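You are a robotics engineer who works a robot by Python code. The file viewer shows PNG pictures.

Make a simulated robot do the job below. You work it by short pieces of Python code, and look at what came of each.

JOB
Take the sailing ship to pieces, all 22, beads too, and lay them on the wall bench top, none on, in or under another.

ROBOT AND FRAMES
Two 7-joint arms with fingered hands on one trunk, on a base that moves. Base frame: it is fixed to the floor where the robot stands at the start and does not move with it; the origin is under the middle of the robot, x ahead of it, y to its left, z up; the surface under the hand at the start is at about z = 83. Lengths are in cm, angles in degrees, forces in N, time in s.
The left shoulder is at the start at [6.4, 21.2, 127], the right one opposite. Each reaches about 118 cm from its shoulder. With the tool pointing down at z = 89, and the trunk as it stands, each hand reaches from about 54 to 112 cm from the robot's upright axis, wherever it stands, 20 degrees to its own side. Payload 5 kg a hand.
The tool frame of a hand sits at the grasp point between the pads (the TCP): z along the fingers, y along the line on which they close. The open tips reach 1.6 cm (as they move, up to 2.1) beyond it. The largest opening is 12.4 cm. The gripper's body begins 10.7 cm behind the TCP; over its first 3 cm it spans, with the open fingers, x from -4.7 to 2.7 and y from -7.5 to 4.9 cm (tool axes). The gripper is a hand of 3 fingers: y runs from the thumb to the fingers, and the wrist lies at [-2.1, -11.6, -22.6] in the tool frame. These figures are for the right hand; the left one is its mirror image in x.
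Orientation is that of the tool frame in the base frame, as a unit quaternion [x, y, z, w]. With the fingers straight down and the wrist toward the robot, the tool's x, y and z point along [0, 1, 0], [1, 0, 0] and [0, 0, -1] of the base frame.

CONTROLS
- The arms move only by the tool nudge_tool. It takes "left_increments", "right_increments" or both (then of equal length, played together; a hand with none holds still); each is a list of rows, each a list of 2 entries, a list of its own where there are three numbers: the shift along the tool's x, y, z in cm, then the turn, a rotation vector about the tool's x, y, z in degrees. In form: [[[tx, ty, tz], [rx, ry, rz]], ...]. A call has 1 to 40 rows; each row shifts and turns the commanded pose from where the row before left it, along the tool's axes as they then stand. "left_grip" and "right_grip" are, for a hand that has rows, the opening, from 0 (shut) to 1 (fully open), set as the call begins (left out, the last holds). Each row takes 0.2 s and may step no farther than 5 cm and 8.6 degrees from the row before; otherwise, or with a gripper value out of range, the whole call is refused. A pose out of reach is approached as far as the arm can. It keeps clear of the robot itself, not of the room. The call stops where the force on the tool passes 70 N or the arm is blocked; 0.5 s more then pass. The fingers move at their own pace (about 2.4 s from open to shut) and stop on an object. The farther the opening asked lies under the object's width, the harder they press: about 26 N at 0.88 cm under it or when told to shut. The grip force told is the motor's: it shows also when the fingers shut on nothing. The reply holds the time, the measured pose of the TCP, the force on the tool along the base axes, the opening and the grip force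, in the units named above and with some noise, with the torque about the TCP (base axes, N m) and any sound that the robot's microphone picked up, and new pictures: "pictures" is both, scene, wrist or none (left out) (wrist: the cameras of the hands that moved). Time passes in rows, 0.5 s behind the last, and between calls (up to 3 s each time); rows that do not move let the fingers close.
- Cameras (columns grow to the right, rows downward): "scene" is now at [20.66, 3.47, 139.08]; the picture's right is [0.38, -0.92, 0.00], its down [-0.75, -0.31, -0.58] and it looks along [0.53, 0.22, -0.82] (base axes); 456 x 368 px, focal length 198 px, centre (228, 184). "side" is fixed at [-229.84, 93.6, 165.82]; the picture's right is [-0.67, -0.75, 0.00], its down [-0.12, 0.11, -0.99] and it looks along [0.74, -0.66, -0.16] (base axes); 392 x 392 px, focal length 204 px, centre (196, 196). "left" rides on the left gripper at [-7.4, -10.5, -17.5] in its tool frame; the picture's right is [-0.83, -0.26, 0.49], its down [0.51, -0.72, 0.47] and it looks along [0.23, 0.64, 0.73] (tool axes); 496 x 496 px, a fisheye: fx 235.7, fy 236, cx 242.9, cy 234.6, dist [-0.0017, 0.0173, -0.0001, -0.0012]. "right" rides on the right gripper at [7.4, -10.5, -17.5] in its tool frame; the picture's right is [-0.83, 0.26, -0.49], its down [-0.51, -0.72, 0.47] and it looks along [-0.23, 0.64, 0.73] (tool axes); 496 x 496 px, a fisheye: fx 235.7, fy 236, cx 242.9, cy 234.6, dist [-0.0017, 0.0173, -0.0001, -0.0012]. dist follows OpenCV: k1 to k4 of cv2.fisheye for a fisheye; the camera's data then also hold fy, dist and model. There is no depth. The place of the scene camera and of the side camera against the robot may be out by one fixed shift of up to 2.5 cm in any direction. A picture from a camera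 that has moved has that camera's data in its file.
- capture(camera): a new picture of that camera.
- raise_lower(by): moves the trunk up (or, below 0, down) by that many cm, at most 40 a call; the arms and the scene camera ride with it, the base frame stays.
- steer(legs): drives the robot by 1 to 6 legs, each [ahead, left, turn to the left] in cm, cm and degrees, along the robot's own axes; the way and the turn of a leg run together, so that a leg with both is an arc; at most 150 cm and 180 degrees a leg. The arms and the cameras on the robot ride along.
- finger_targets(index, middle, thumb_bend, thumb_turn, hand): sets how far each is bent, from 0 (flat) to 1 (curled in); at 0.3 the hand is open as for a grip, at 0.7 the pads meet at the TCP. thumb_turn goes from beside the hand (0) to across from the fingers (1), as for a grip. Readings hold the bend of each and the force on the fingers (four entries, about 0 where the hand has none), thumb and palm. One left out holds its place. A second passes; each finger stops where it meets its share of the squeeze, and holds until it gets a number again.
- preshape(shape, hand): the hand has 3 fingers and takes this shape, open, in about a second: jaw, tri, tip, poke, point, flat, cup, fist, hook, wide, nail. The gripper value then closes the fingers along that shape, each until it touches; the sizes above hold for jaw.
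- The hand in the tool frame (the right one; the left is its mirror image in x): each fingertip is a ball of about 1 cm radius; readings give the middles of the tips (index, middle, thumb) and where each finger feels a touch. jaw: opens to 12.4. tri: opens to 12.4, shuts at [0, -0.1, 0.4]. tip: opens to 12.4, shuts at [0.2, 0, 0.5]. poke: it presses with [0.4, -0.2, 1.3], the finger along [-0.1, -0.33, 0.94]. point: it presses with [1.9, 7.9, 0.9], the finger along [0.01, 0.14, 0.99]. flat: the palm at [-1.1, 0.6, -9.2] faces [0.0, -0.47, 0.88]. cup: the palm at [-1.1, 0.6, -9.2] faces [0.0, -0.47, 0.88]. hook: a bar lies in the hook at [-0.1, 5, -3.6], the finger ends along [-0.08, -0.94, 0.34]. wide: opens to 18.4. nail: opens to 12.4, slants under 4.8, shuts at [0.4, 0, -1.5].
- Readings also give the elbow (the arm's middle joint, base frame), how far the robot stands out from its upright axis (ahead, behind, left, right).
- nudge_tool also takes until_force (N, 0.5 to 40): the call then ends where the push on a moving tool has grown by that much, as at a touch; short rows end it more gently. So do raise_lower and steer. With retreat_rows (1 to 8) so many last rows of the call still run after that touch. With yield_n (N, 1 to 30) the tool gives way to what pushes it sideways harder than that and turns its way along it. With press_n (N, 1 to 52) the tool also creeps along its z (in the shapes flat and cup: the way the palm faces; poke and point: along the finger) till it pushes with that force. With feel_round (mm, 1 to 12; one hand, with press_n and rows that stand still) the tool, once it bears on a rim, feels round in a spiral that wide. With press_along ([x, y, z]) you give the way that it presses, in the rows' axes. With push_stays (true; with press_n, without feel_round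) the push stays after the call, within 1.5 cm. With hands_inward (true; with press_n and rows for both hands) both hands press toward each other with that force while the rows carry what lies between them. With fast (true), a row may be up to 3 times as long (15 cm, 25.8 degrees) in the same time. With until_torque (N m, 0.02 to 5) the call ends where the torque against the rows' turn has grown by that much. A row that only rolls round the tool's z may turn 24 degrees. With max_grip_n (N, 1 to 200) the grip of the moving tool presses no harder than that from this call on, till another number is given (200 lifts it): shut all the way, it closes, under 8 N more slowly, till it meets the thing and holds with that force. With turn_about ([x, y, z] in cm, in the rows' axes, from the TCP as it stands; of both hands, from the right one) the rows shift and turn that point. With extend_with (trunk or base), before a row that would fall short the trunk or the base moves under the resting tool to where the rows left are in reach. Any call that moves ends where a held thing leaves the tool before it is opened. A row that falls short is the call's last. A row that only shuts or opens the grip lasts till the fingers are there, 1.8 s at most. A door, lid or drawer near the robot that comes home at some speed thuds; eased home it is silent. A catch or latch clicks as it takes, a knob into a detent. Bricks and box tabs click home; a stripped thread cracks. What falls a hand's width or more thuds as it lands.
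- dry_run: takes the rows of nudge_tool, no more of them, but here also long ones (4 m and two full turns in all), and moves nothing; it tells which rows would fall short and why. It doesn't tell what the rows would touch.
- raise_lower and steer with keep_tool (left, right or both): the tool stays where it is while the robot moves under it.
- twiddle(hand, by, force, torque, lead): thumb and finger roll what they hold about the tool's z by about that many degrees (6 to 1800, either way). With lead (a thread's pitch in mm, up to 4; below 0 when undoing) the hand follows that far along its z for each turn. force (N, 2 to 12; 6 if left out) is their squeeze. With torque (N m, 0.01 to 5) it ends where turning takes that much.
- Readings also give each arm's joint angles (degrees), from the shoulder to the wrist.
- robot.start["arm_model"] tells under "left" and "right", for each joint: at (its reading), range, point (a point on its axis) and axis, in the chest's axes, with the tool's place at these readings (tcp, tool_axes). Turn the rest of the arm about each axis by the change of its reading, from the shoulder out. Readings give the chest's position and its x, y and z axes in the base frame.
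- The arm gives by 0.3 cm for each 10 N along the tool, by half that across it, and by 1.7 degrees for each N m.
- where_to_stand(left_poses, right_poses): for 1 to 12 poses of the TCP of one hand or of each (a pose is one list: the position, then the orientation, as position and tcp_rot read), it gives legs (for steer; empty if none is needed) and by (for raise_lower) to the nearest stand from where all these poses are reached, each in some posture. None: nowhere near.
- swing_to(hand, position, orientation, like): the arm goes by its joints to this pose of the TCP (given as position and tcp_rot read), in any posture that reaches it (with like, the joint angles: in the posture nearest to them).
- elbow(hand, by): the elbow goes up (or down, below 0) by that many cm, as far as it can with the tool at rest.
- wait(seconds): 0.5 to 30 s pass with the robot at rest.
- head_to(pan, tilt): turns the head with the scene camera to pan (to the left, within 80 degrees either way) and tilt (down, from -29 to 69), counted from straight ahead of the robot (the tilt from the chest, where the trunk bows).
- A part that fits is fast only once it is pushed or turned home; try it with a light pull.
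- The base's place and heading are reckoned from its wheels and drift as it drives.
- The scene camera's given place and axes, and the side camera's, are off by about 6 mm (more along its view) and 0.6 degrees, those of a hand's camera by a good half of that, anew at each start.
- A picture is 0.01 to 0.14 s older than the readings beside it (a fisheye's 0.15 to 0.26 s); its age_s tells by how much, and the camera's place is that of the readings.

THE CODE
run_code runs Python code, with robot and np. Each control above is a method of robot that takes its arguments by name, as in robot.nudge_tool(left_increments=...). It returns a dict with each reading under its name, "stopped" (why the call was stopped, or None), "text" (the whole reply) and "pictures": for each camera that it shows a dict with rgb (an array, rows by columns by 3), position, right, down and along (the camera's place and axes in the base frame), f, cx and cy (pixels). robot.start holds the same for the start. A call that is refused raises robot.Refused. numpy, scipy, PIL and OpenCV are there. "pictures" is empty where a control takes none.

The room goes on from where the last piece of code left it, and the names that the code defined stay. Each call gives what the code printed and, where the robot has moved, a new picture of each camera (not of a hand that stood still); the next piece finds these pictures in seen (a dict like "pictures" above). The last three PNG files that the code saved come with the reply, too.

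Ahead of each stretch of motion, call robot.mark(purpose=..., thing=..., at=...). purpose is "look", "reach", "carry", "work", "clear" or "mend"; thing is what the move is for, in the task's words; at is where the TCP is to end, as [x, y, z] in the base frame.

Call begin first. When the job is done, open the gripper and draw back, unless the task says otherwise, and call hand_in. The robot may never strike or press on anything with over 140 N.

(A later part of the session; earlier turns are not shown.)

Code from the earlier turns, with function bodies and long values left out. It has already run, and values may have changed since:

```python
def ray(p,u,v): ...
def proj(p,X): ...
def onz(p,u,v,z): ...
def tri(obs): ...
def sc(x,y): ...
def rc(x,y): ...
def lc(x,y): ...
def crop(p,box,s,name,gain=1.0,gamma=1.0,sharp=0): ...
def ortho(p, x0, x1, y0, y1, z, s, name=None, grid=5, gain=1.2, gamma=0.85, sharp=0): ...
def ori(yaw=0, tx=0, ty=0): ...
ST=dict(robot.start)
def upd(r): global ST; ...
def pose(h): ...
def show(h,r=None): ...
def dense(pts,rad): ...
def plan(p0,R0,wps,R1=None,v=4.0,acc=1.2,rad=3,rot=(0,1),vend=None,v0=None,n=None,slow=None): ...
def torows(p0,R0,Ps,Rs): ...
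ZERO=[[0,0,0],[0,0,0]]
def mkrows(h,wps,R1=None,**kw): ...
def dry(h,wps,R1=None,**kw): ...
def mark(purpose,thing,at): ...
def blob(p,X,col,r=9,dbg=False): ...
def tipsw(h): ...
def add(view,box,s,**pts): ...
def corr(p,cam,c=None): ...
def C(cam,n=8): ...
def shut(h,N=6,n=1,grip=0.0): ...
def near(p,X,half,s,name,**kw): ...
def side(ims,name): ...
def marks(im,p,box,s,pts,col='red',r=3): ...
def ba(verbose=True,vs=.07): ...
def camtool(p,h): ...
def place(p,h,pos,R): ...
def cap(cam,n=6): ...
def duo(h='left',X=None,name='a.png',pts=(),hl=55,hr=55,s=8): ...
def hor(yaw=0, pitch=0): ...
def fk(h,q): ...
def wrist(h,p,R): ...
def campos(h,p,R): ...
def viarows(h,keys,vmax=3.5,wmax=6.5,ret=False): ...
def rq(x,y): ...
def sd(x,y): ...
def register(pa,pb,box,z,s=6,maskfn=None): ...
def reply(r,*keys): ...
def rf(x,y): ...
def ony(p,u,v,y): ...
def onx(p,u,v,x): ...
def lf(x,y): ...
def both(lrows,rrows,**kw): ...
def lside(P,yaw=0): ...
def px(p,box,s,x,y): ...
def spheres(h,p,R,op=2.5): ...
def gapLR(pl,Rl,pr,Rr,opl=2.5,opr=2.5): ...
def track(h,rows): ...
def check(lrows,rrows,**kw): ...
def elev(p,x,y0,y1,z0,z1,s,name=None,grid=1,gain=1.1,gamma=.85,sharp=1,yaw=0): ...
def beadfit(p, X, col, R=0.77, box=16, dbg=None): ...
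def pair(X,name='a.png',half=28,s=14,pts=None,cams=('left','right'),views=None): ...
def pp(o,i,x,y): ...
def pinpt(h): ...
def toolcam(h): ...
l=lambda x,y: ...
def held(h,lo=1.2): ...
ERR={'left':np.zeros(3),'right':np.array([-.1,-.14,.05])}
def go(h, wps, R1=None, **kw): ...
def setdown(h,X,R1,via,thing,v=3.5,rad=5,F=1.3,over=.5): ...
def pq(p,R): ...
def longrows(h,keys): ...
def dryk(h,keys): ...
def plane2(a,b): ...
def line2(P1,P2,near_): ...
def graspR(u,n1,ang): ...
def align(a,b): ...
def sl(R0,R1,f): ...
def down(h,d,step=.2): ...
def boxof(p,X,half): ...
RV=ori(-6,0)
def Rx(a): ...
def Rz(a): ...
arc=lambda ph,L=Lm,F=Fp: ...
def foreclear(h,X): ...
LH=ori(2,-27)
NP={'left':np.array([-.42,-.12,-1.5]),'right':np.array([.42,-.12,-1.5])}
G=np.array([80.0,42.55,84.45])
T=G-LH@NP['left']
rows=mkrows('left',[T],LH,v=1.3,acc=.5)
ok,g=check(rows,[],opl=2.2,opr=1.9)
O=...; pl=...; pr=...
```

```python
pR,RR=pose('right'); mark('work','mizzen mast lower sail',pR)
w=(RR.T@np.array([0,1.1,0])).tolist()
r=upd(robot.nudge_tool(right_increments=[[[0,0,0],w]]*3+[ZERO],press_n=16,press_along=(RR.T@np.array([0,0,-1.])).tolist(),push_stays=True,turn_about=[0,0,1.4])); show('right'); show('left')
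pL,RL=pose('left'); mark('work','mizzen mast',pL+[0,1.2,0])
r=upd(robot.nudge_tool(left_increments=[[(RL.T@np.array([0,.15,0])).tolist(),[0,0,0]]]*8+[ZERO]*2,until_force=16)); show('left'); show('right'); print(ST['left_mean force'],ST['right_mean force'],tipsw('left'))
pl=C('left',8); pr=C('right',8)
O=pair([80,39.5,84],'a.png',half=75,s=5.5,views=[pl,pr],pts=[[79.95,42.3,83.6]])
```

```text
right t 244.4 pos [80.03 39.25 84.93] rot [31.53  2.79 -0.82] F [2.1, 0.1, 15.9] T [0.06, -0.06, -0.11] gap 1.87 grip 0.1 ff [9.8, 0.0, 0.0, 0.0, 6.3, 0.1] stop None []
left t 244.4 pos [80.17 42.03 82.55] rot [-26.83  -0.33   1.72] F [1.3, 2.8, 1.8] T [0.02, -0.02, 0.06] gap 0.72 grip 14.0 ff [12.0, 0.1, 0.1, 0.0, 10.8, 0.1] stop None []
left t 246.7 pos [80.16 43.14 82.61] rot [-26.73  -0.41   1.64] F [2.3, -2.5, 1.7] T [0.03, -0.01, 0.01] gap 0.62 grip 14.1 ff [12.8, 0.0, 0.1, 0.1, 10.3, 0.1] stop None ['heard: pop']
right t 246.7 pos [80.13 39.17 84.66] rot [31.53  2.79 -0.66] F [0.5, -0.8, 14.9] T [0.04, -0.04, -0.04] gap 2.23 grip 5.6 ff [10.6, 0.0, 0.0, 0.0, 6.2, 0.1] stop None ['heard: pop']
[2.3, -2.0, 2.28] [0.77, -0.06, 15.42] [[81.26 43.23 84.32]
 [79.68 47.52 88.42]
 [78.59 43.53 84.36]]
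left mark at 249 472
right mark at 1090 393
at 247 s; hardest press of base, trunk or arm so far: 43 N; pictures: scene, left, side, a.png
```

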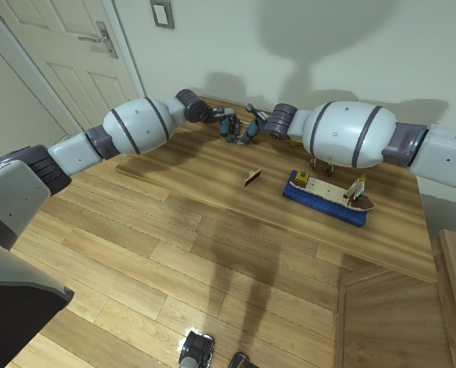

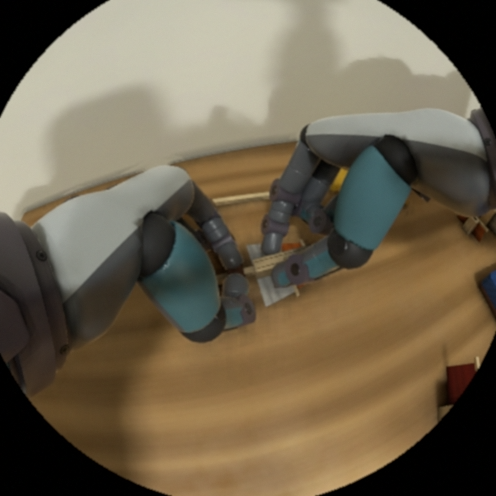

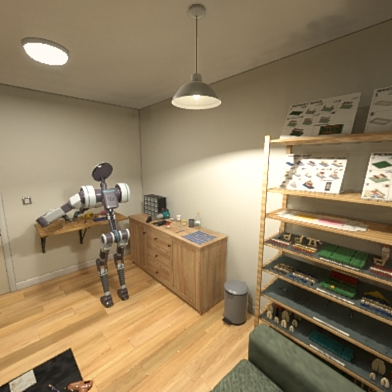

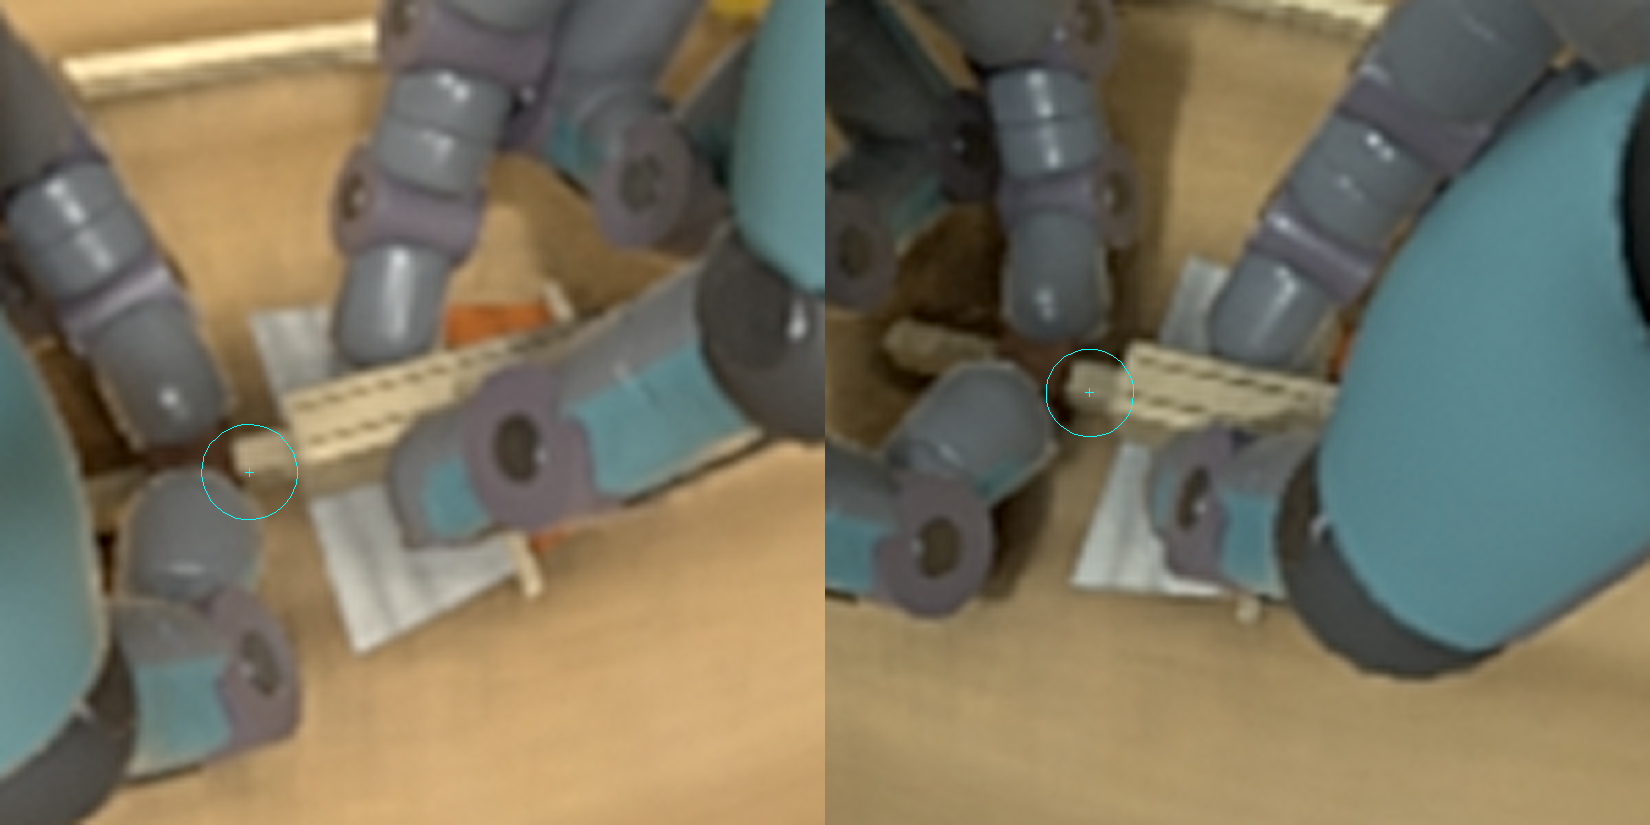

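```python
pL,RL=pose('left'); T=pL+[.1,8.8,.06]; mark('carry','mizzen mast',T); ERR['left']=np.zeros(3)
go('left',[pL+[.1,1,.08],T],v=1.0,acc=.3,rad=.5,hold=2,opts=dict(until_force=9)); show('right')
pl=C('left',8); pr=C('right',8); ps=C('scene',8)
O=pair([80,41,84],'a.png',half=90,s=4.5,views=[pl,pr],pts=[[80.2,34.9,83.8]])
near(ps,np.array([80,40,84]),35,12,'b.png',gain=1.2,gamma=.85,sharp=1)
```

```text
left t 251.1 pos [80.36 52.09 82.61] rot [-26.91  -0.41   1.55] F [0.4, -1.3, 1.4] T [0.02, -0.03, 0.01] gap 0.62 grip 14.3 ff [12.7, 0.0, 0.0, 0.0, 12.7, 0.0] stop None []
right t 251.1 pos [80.13 39.17 84.66] rot [31.51  2.79 -0.74] F [0.2, -0.4, 14.6] T [0.05, -0.03, -0.01] gap 2.23 grip 5.7 ff [10.5, 0.0, 0.0, 0.1, 6.3, 0.0] stop None []
left mark at 601 350
right mark at 1508 472
b.png box (207, 102) s 12
at 251 s; hardest press of base, trunk or arm so far: 43 N; pictures: scene, left, side, a.png, b.png
```

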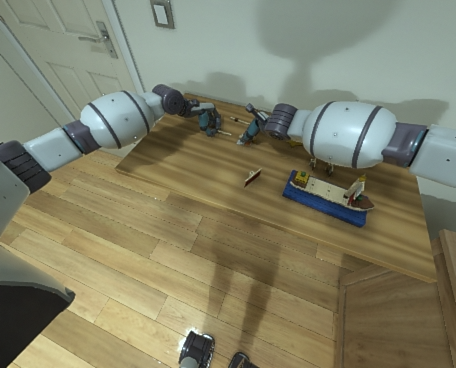

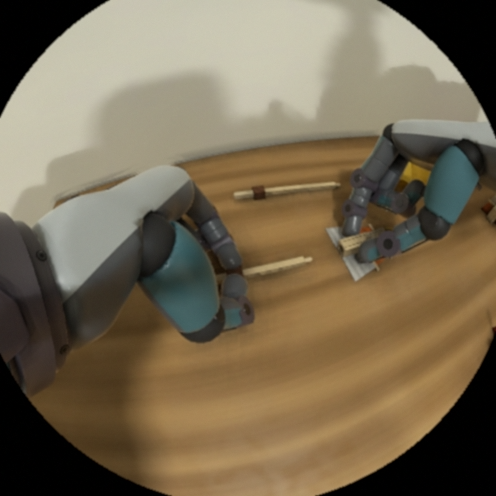

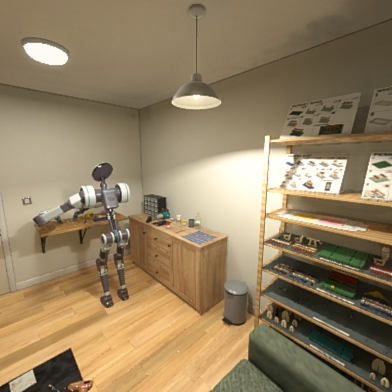

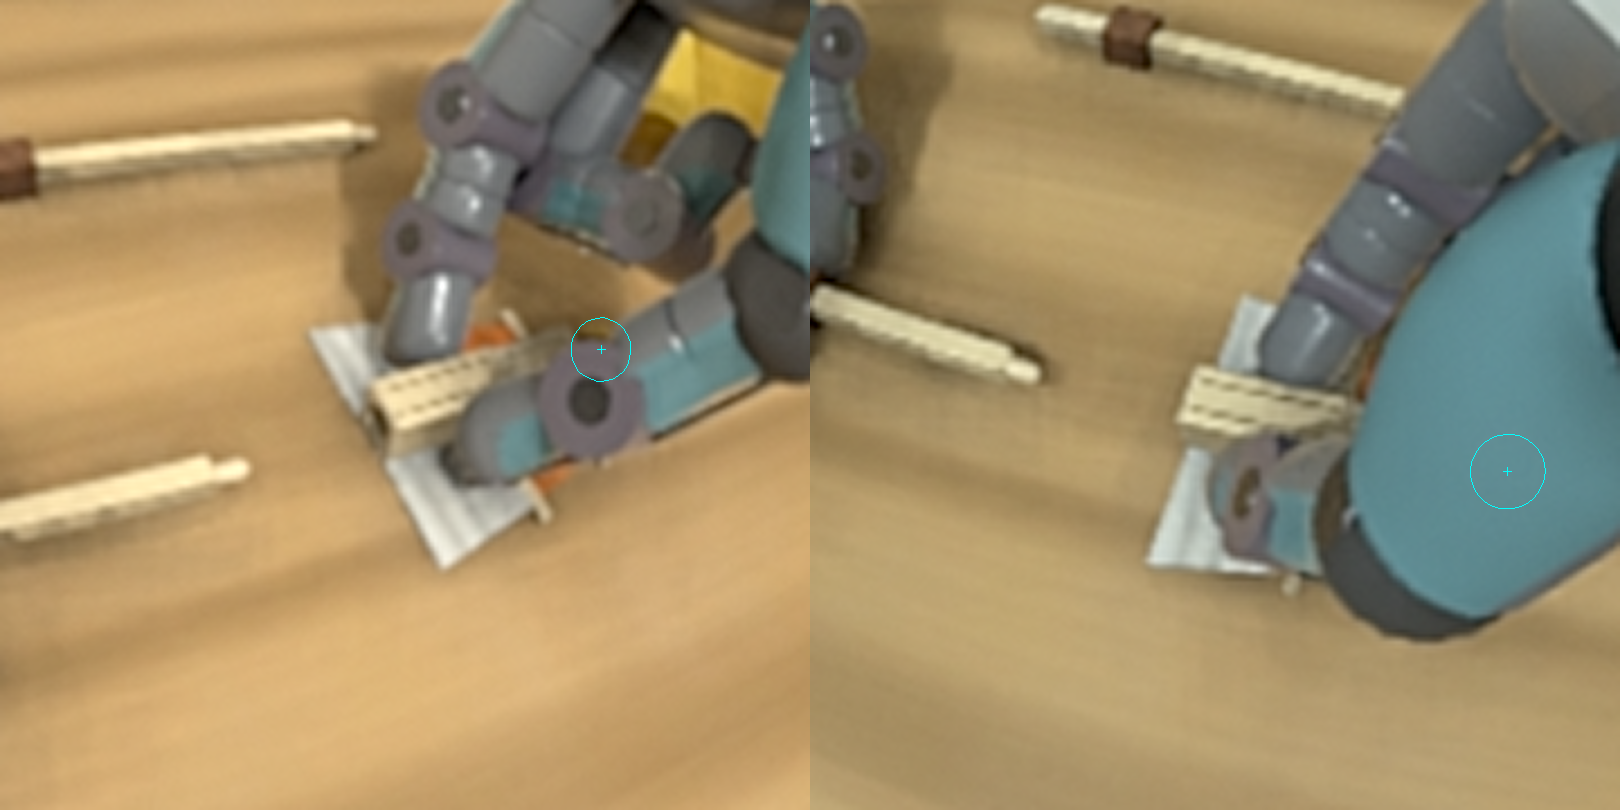

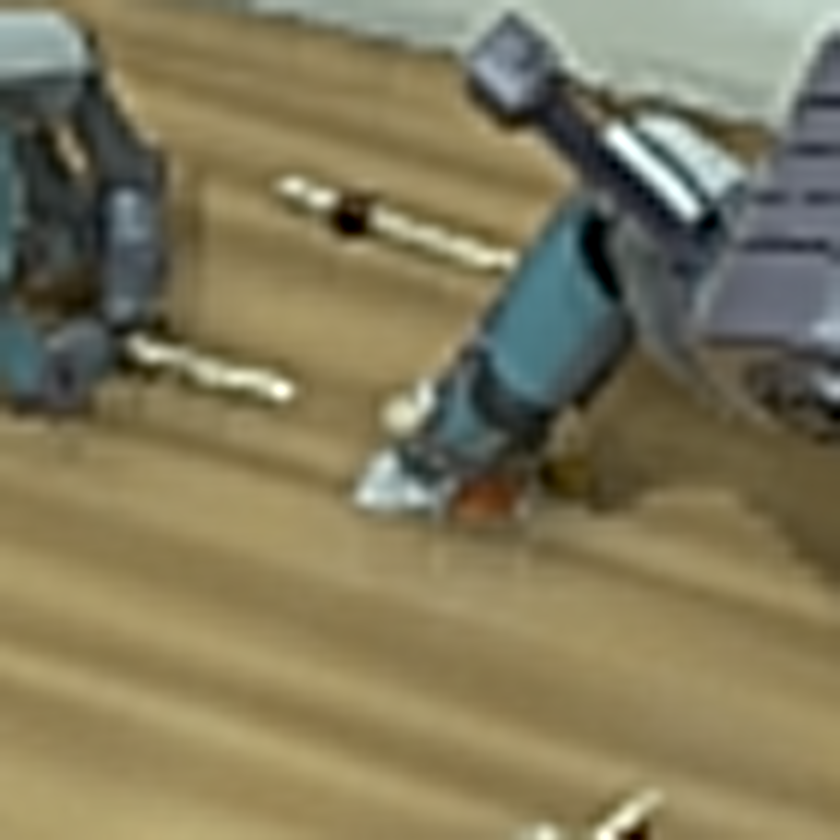

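```python
pL,RL=pose('left'); mark('clear','mizzen mast',[72,53,91])
go('left',[pL+[0,1.0,0]],v=.5,quiet=True)
pL,RL=pose('left'); ERR['left']=np.zeros(3)
go('left',[pL+[0,.9,2.5],[72,53,90]],grip=.19,pre=2,v=2.5,v0=(1,1.5))
pR,RR=pose('right'); mark('carry','mizzen mast lower sail',pR+[0,2.2,0])
r=upd(robot.nudge_tool(right_increments=[ZERO]+[[(RR.T@np.array([0,.44,0])).tolist(),[0,0,0]]]*5,press_n=3,press_along=(RR.T@np.array([0,0,-1.])).tolist())); show('right')
pl=C('left',8); pr=C('right',8); ps=C('scene',8)
O=pair([80,39,84],'a.png',half=60,s=7,views=[pl,pr],pts=[[80.2,34.9,83.8]])
near(ps,np.array([80,40,84]),30,14,'b.png',gain=1.2,gamma=.85,sharp=1)
```

```text
left t 256.0 pos [71.9  52.95 90.11] rot [-26.83  -0.49   1.55] F [0.4, 1.1, -0.1] T [-0.01, 0.01, 0.01] gap 2.47 grip 0.0 ff [0.0, 0.0, 0.1, 0.1, 0.0, 0.0] stop None []
right t 257.8 pos [80.06 41.35 84.84] rot [31.27  3.04 -0.74] F [0.6, -1.5, 3.5] T [0.03, -0.01, 0.01] gap 1.59 grip 1.1 ff [3.3, 0.1, 0.1, 0.0, 0.8, 0.0] stop None []
left mark at 583 384
right mark at 1570 480
b.png box (212, 107) s 14
at 258 s; hardest press of base, trunk or arm so far: 43 N; pictures: scene, right, left, side, a.png, b.png
```

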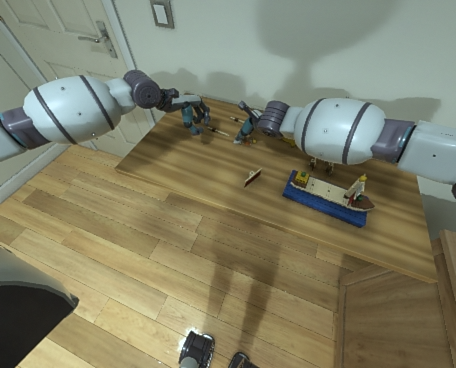

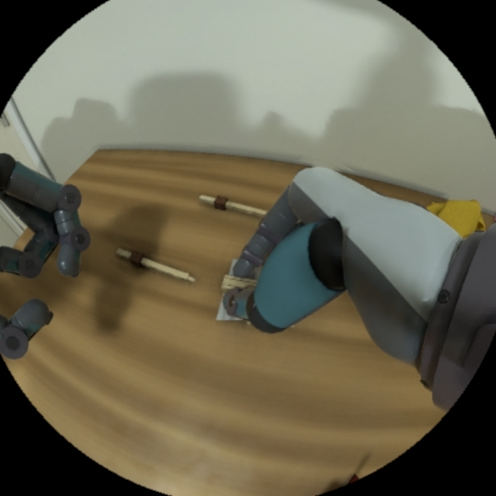

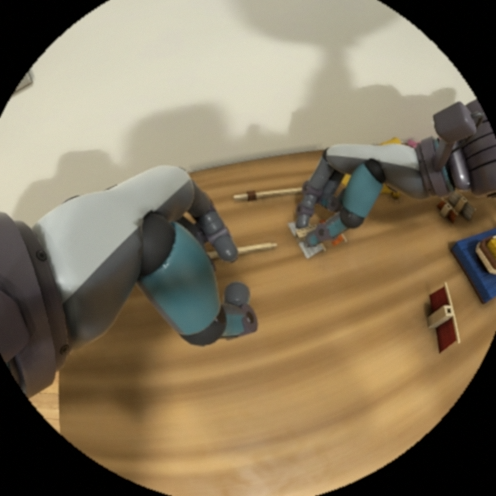

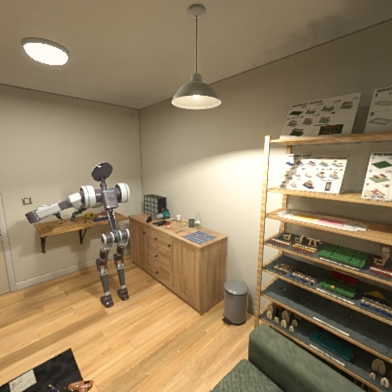

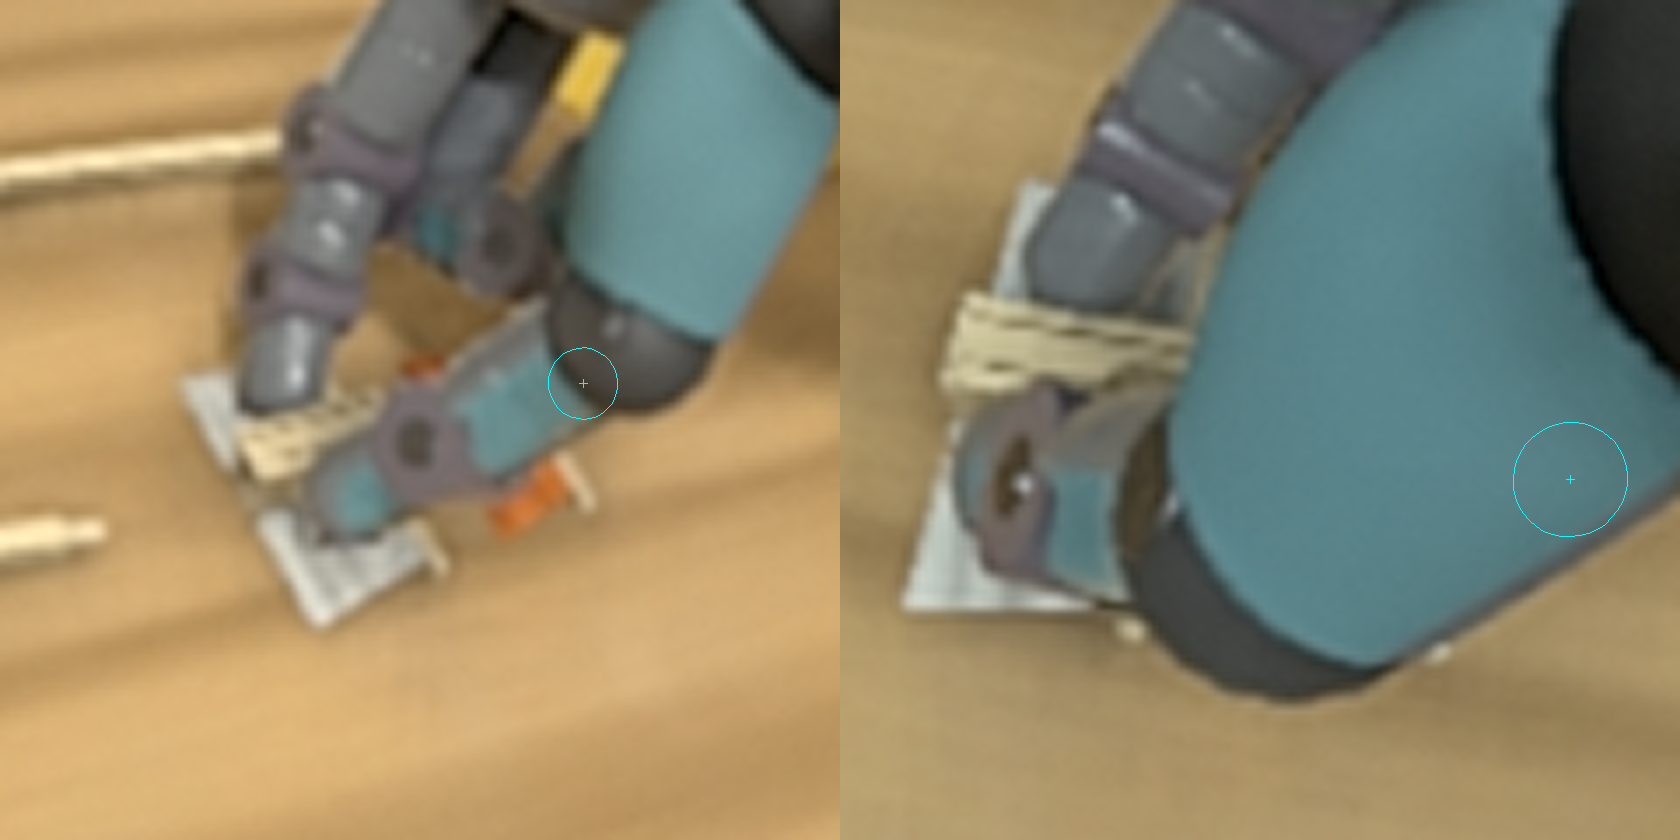

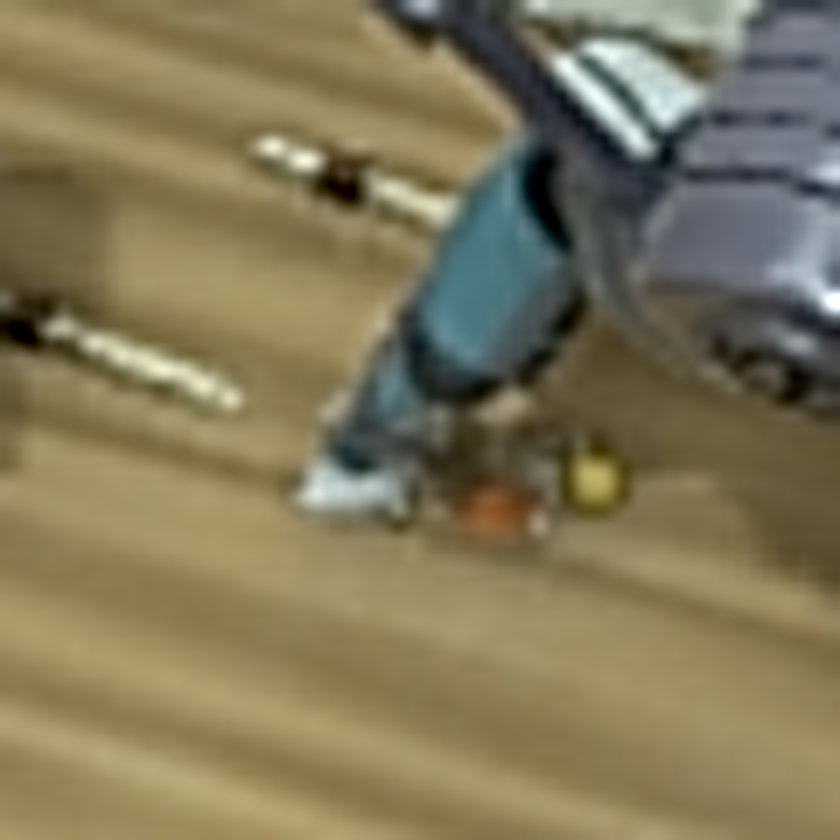

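```python
pR,RR=pose('right'); ERR['right']=np.zeros(3); T=np.array([80.15,36.7,85.1]); mark('reach','mizzen mast top sail',T)
go('right',[pR+[0,-.5,1.0],T+[0,.6,.8],T],grip=.145,v=1.5,rad=1)
pR,RR=pose('right'); dn=(RR.T@np.array([0,0,-1.])).tolist(); mark('carry','mizzen mast top sail',pR+[0,1.1,-.3])
r=upd(robot.nudge_tool(right_increments=[ZERO]*3+[[(RR.T@np.array([0,.37,0])).tolist(),[0,0,0]]]*3,press_n=3,press_along=dn)); show('right')
pl=C('left',8); pr=C('right',8); ps=C('scene',8)
O=pair([80,37,84],'a.png',half=50,s=8,views=[pl,ps],cams=('left','scene'),pts=[[80.2,34.9,83.8]])
b_=blob(ps,np.array([63.3,.6,97.2]),'y',r=5); print('fore bead',onz(ps,*b_[:2],97.2))
```

```text
right t 259.1 pos [80.04 36.71 84.9 ] rot [31.25  3.03 -0.66] F [0.4, -0.7, 0.8] T [0.01, -0.01, -0.01] gap 1.91 grip 0.2 ff [0.5, 0.1, 0.0, 0.0, 0.0, 0.1] stop None []
right t 260.9 pos [80.06 37.79 84.81] rot [31.17  2.95 -0.66] F [0.2, -0.4, 2.1] T [0.01, -0.02, 0.01] gap 1.93 grip 0.1 ff [1.7, 0.0, 0.0, 0.0, 0.0, 0.1] stop None []
left mark at 493 387
scene mark at 1251 417
fore bead [63.04  0.78 97.2 ]
at 261 s; hardest press of base, trunk or arm so far: 43 N; pictures: scene, right, side, a.png
```

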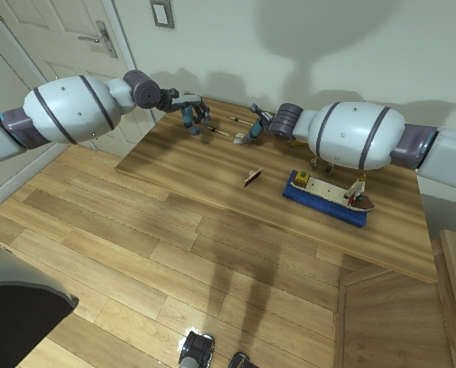

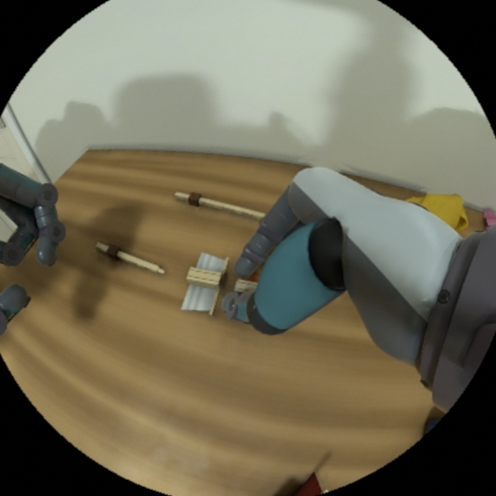

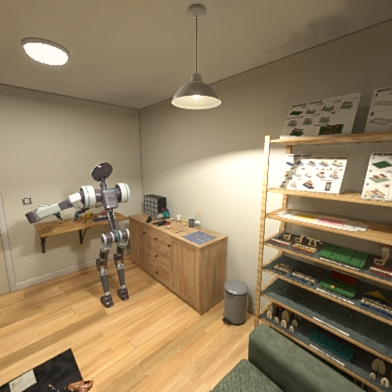

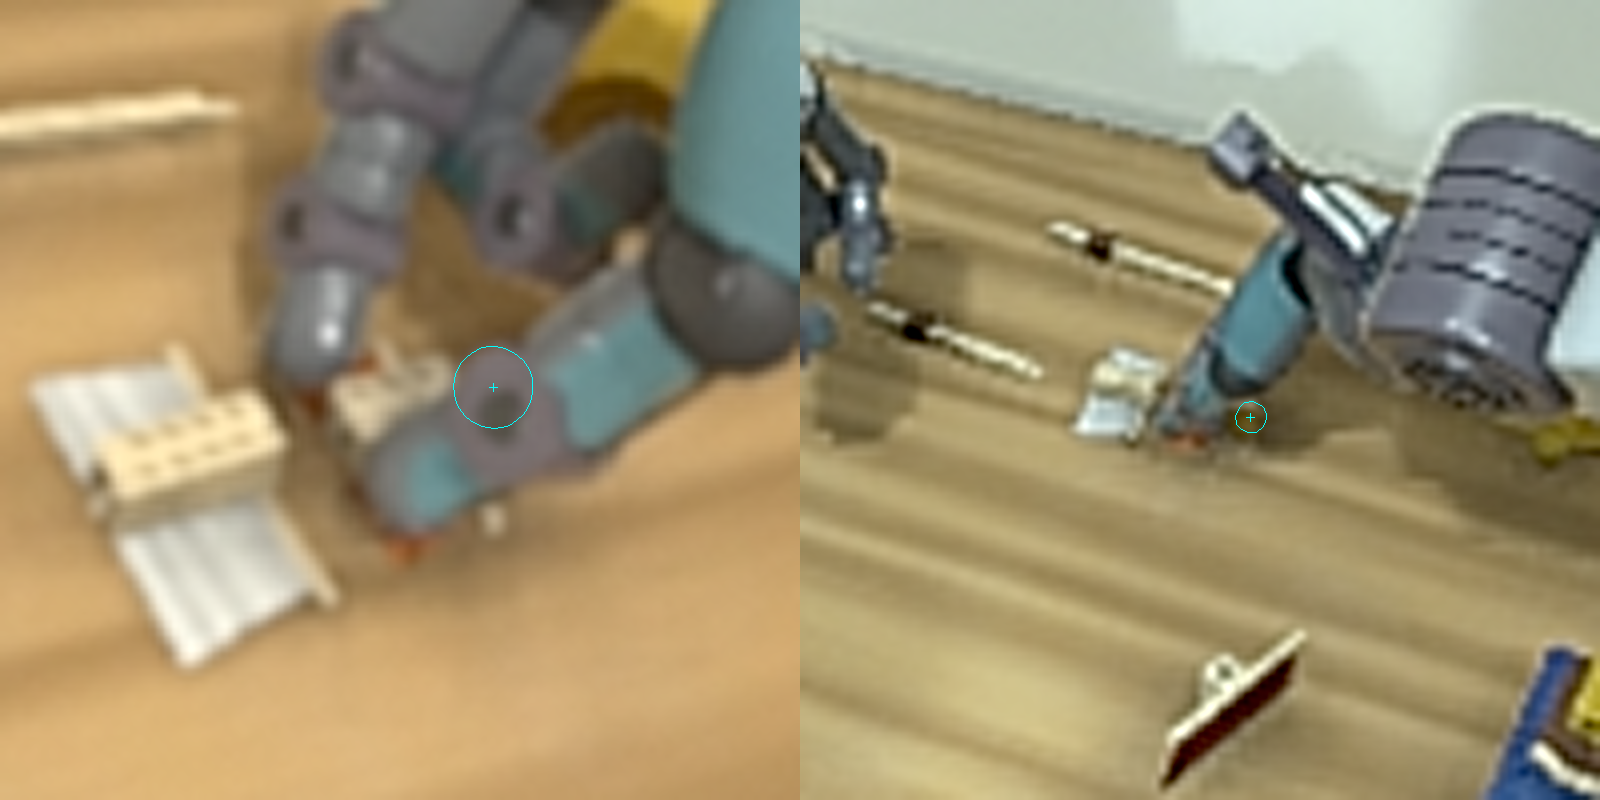

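```python
pR,RR=pose('right'); Tp=np.array([63.2,1.0,100.3]); mark('reach','fore mast',Tp)
rows=viarows('right',[(pR+[0,-.4,2.5],RR),([73,22,98],sl(RR,RV,.6)),([64.5,4,102],RV),(Tp,RV)],vmax=3.8)
r=upd(robot.nudge_tool(right_increments=rows+[ZERO]*3,right_grip=.18)); show('right'); ERR['right']=np.zeros(3); print(ST['right_elbow'])
pl=C('left',8); pr=C('right',10); ps=C('scene',8)
near(pl,np.array([80,40,83.5]),55,9,'b.png',gain=1.1,gamma=.85,sharp=1)
b_=blob(pr,np.array([63.2,.7,97.2]),'y',r=14); Bm=onz(pr,*b_[:2],97.2); print(b_,Bm)
O=pair(Bm,'a.png',half=45,s=9,views=[pr,ps],cams=('right','scene'),pts=[Bm]); print(tipsw('right'))
```

```text
right t 264.9 pos [ 63.38   0.84 100.22] rot [ 0.08  0.41 -5.75] F [0.9, 0.3, -0.6] T [0.03, -0.02, 0.0] gap 2.48 grip 0.2 ff [0.0, 0.0, 0.1, 0.0, 0.1, 0.0] stop None []
[35.64, -40.01, 133.2]
b.png box (261, 177) s 9
(np.float64(227.30993823694553), np.float64(291.2867770915216), np.float64(0.569158353831319)) [63.39  0.97 97.2 ]
right mark at 412 412
scene mark at 1225 416
[[ 65.52   0.87  99.72]
 [ 62.87  -0.27 105.92]
 [ 61.22   1.03  99.93]]
at 265 s; hardest press of base, trunk or arm so far: 43 N; pictures: scene, right, side, b.png, a.png
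```

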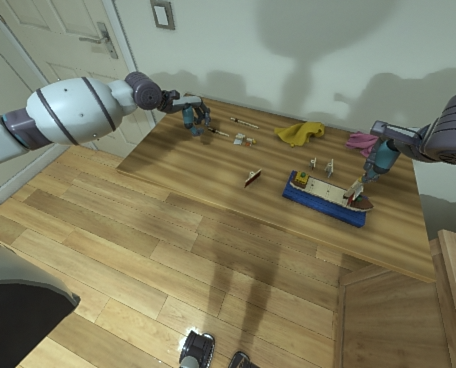

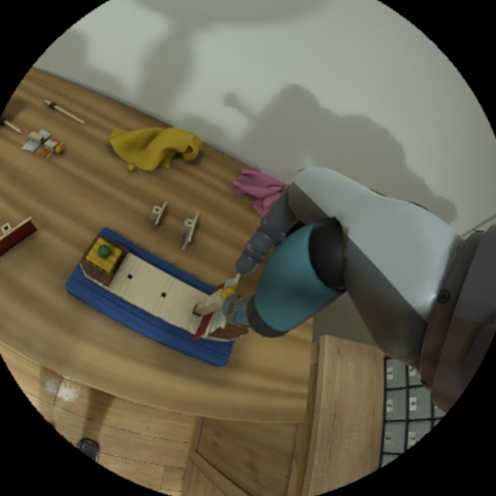

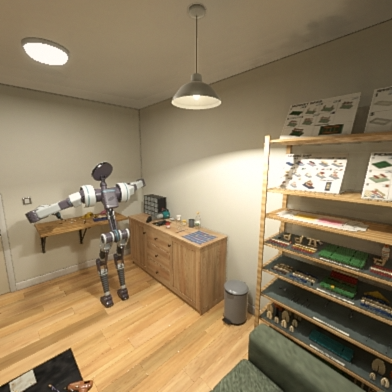

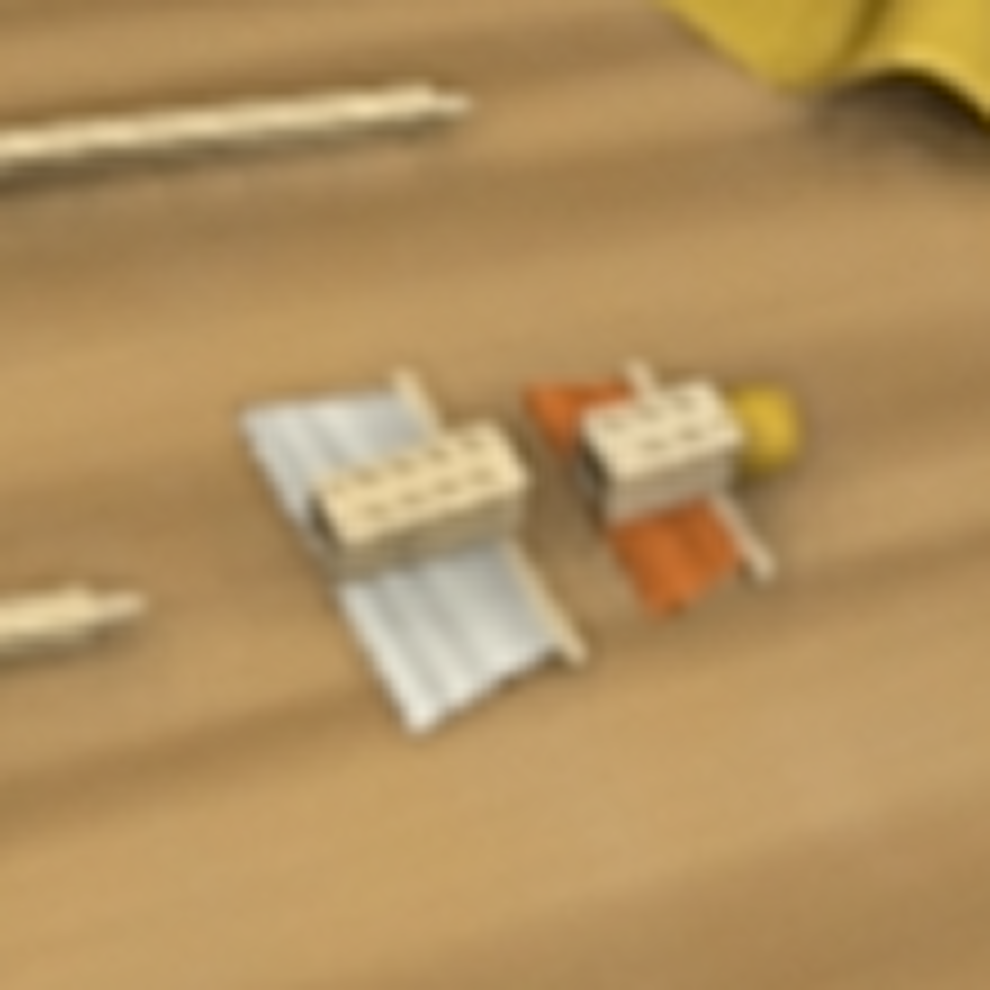

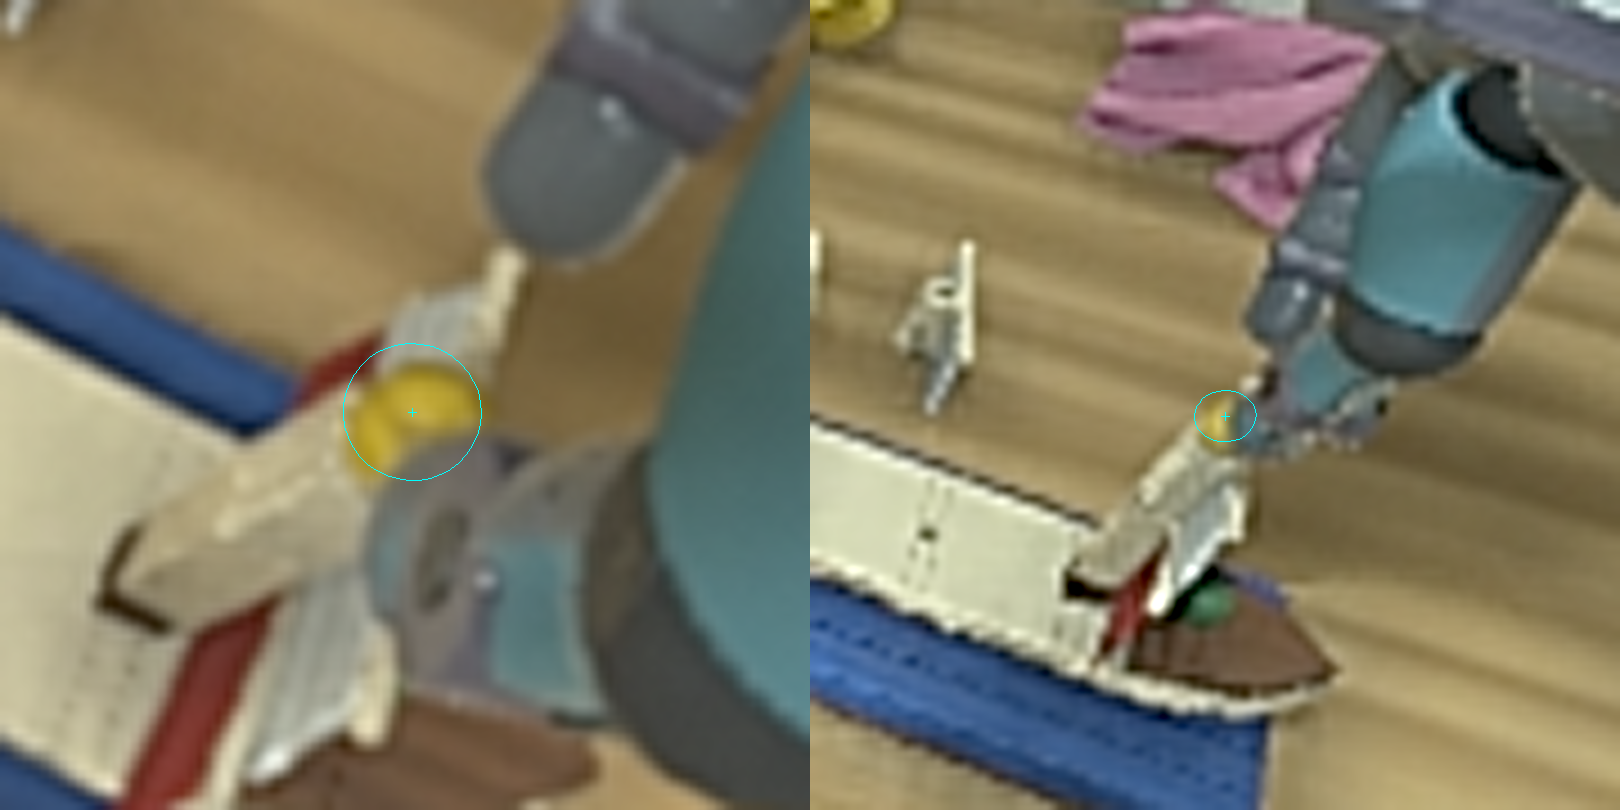

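```python
Bm=onz(*pp(O,0,420,432),97.2); y1=onz(*pp(O,0,368,735),96.25); y2=onz(*pp(O,0,508,262),96.25); print(Bm,y1,y2)
yawS=np.degrees(np.arctan2(y2[1]-y1[1],y2[0]-y1[0])); yy=np.interp(Bm[0],[y1[0],y2[0]],[y1[1],y2[1]]); print(yawS,yy)
RV2=ori(float(np.clip(yawS-3,-14,2)))
T=np.array([Bm[0],yy+.93,96.17]); mark('reach','fore mast',T); print(T)
go('right',[T],RV2,v=1.0,acc=.4,opts=dict(until_force=3)); print(tipsw('right'))
if max(ST['right_finger forces'][0],ST['right_finger forces'][4])<.2:
    shut('right',7,n=3); print(ST['right_fingertips'],ST['right_touch'])
```

```text
[63.2   0.82 97.2 ] [59.94  0.21 96.25] [66.2  -0.18 96.25]
-3.6057941040082913 0.009104278749967193
[63.2   0.94 96.17]
right t 267.0 pos [62.99  1.04 96.26] rot [ 0.16 -0.16 -6.73] F [0.3, -0.1, 0.1] T [0.0, 0.03, -0.02] gap 2.48 grip 0.0 ff [0.1, 0.0, 0.0, 0.1, 0.1, 0.1] stop None []
[[ 65.13   1.03  95.78]
 [ 62.4   -0.07 101.96]
 [ 60.83   1.27  95.94]]
right t 268.2 pos [62.99  1.04 96.29] rot [ 0.16 -0.16 -6.81] F [-0.3, 0.4, 0.2] T [0.0, 0.02, 0.03] gap 0.94 grip 7.5 ff [2.5, 0.1, 0.1, 0.1, 2.4, 0.1] stop None []
  tips [[64.03, 1.19, 95.8], [62.38, -0.08, 102.06], [61.37, 1.23, 96.05]]
[[0.27, 1.01, 0.49], [-1.17, -0.46, -5.77], [0.0, -1.63, 0.24]] [[0.17, 0.4, 0.43], None, [0.09, -0.93, 0.27]]
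at 268 s; hardest press of base, trunk or arm so far: 43 N; pictures: scene, right, side
```

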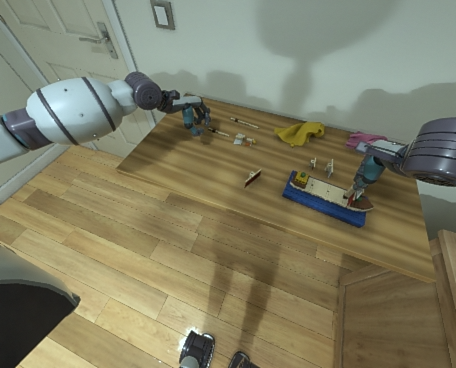

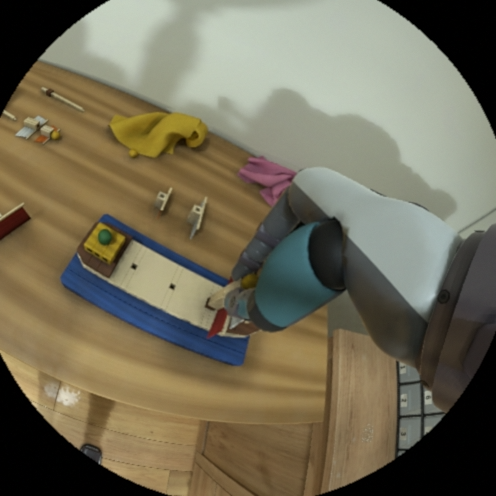

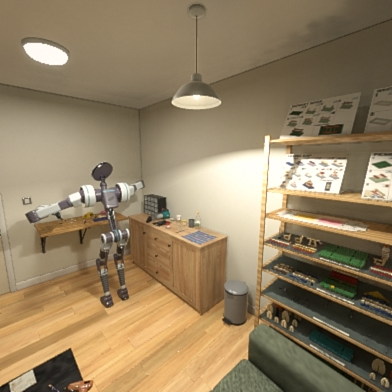

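```python
p=pose('right')[0]; mark('carry','fore mast',p+[.3,-.1,4])
go('right',[p+[.3,-.1,.8],p+[.3,-.1,4]],v=.55,acc=.2,rad=.3,pre=1,hold=2,opts=dict(until_force=5,max_grip_n=6.5)); print(ST['right_fingertips'],ST['right_touch'],ST['right_mean force'])
pr=C('right',10); ps=C('scene',8)
O=pair([63.2,.9,95],'a.png',half=45,s=9,views=[pr,ps],cams=('right','scene'),pts=[[63.2,.8,101.2],[63.2,.8,92.5],[63.2,.8,89.7]])
```

```text
right t 271.0 pos [ 63.23   1.02 100.24] rot [ 0.16 -0.16 -6.81] F [0.0, 0.2, 0.2] T [-0.01, 0.02, -0.03] gap 0.67 grip 7.0 ff [4.3, 0.1, 0.0, 0.0, 4.1, 0.0] stop None []
[[0.33, 0.79, 0.58], [-1.21, -0.27, -7.12], [-0.04, -1.33, 0.29]] [[0.31, 0.38, 0.36], None, [0.12, -0.87, 0.32]] [-0.3, -0.02, 0.26]
right mark at 688 254
right mark at 337 461
right mark at 261 505
scene mark at 1342 290
scene mark at 1181 463
scene mark at 1137 509
at 271 s; hardest press of base, trunk or arm so far: 43 N; pictures: scene, right, side, a.png
```

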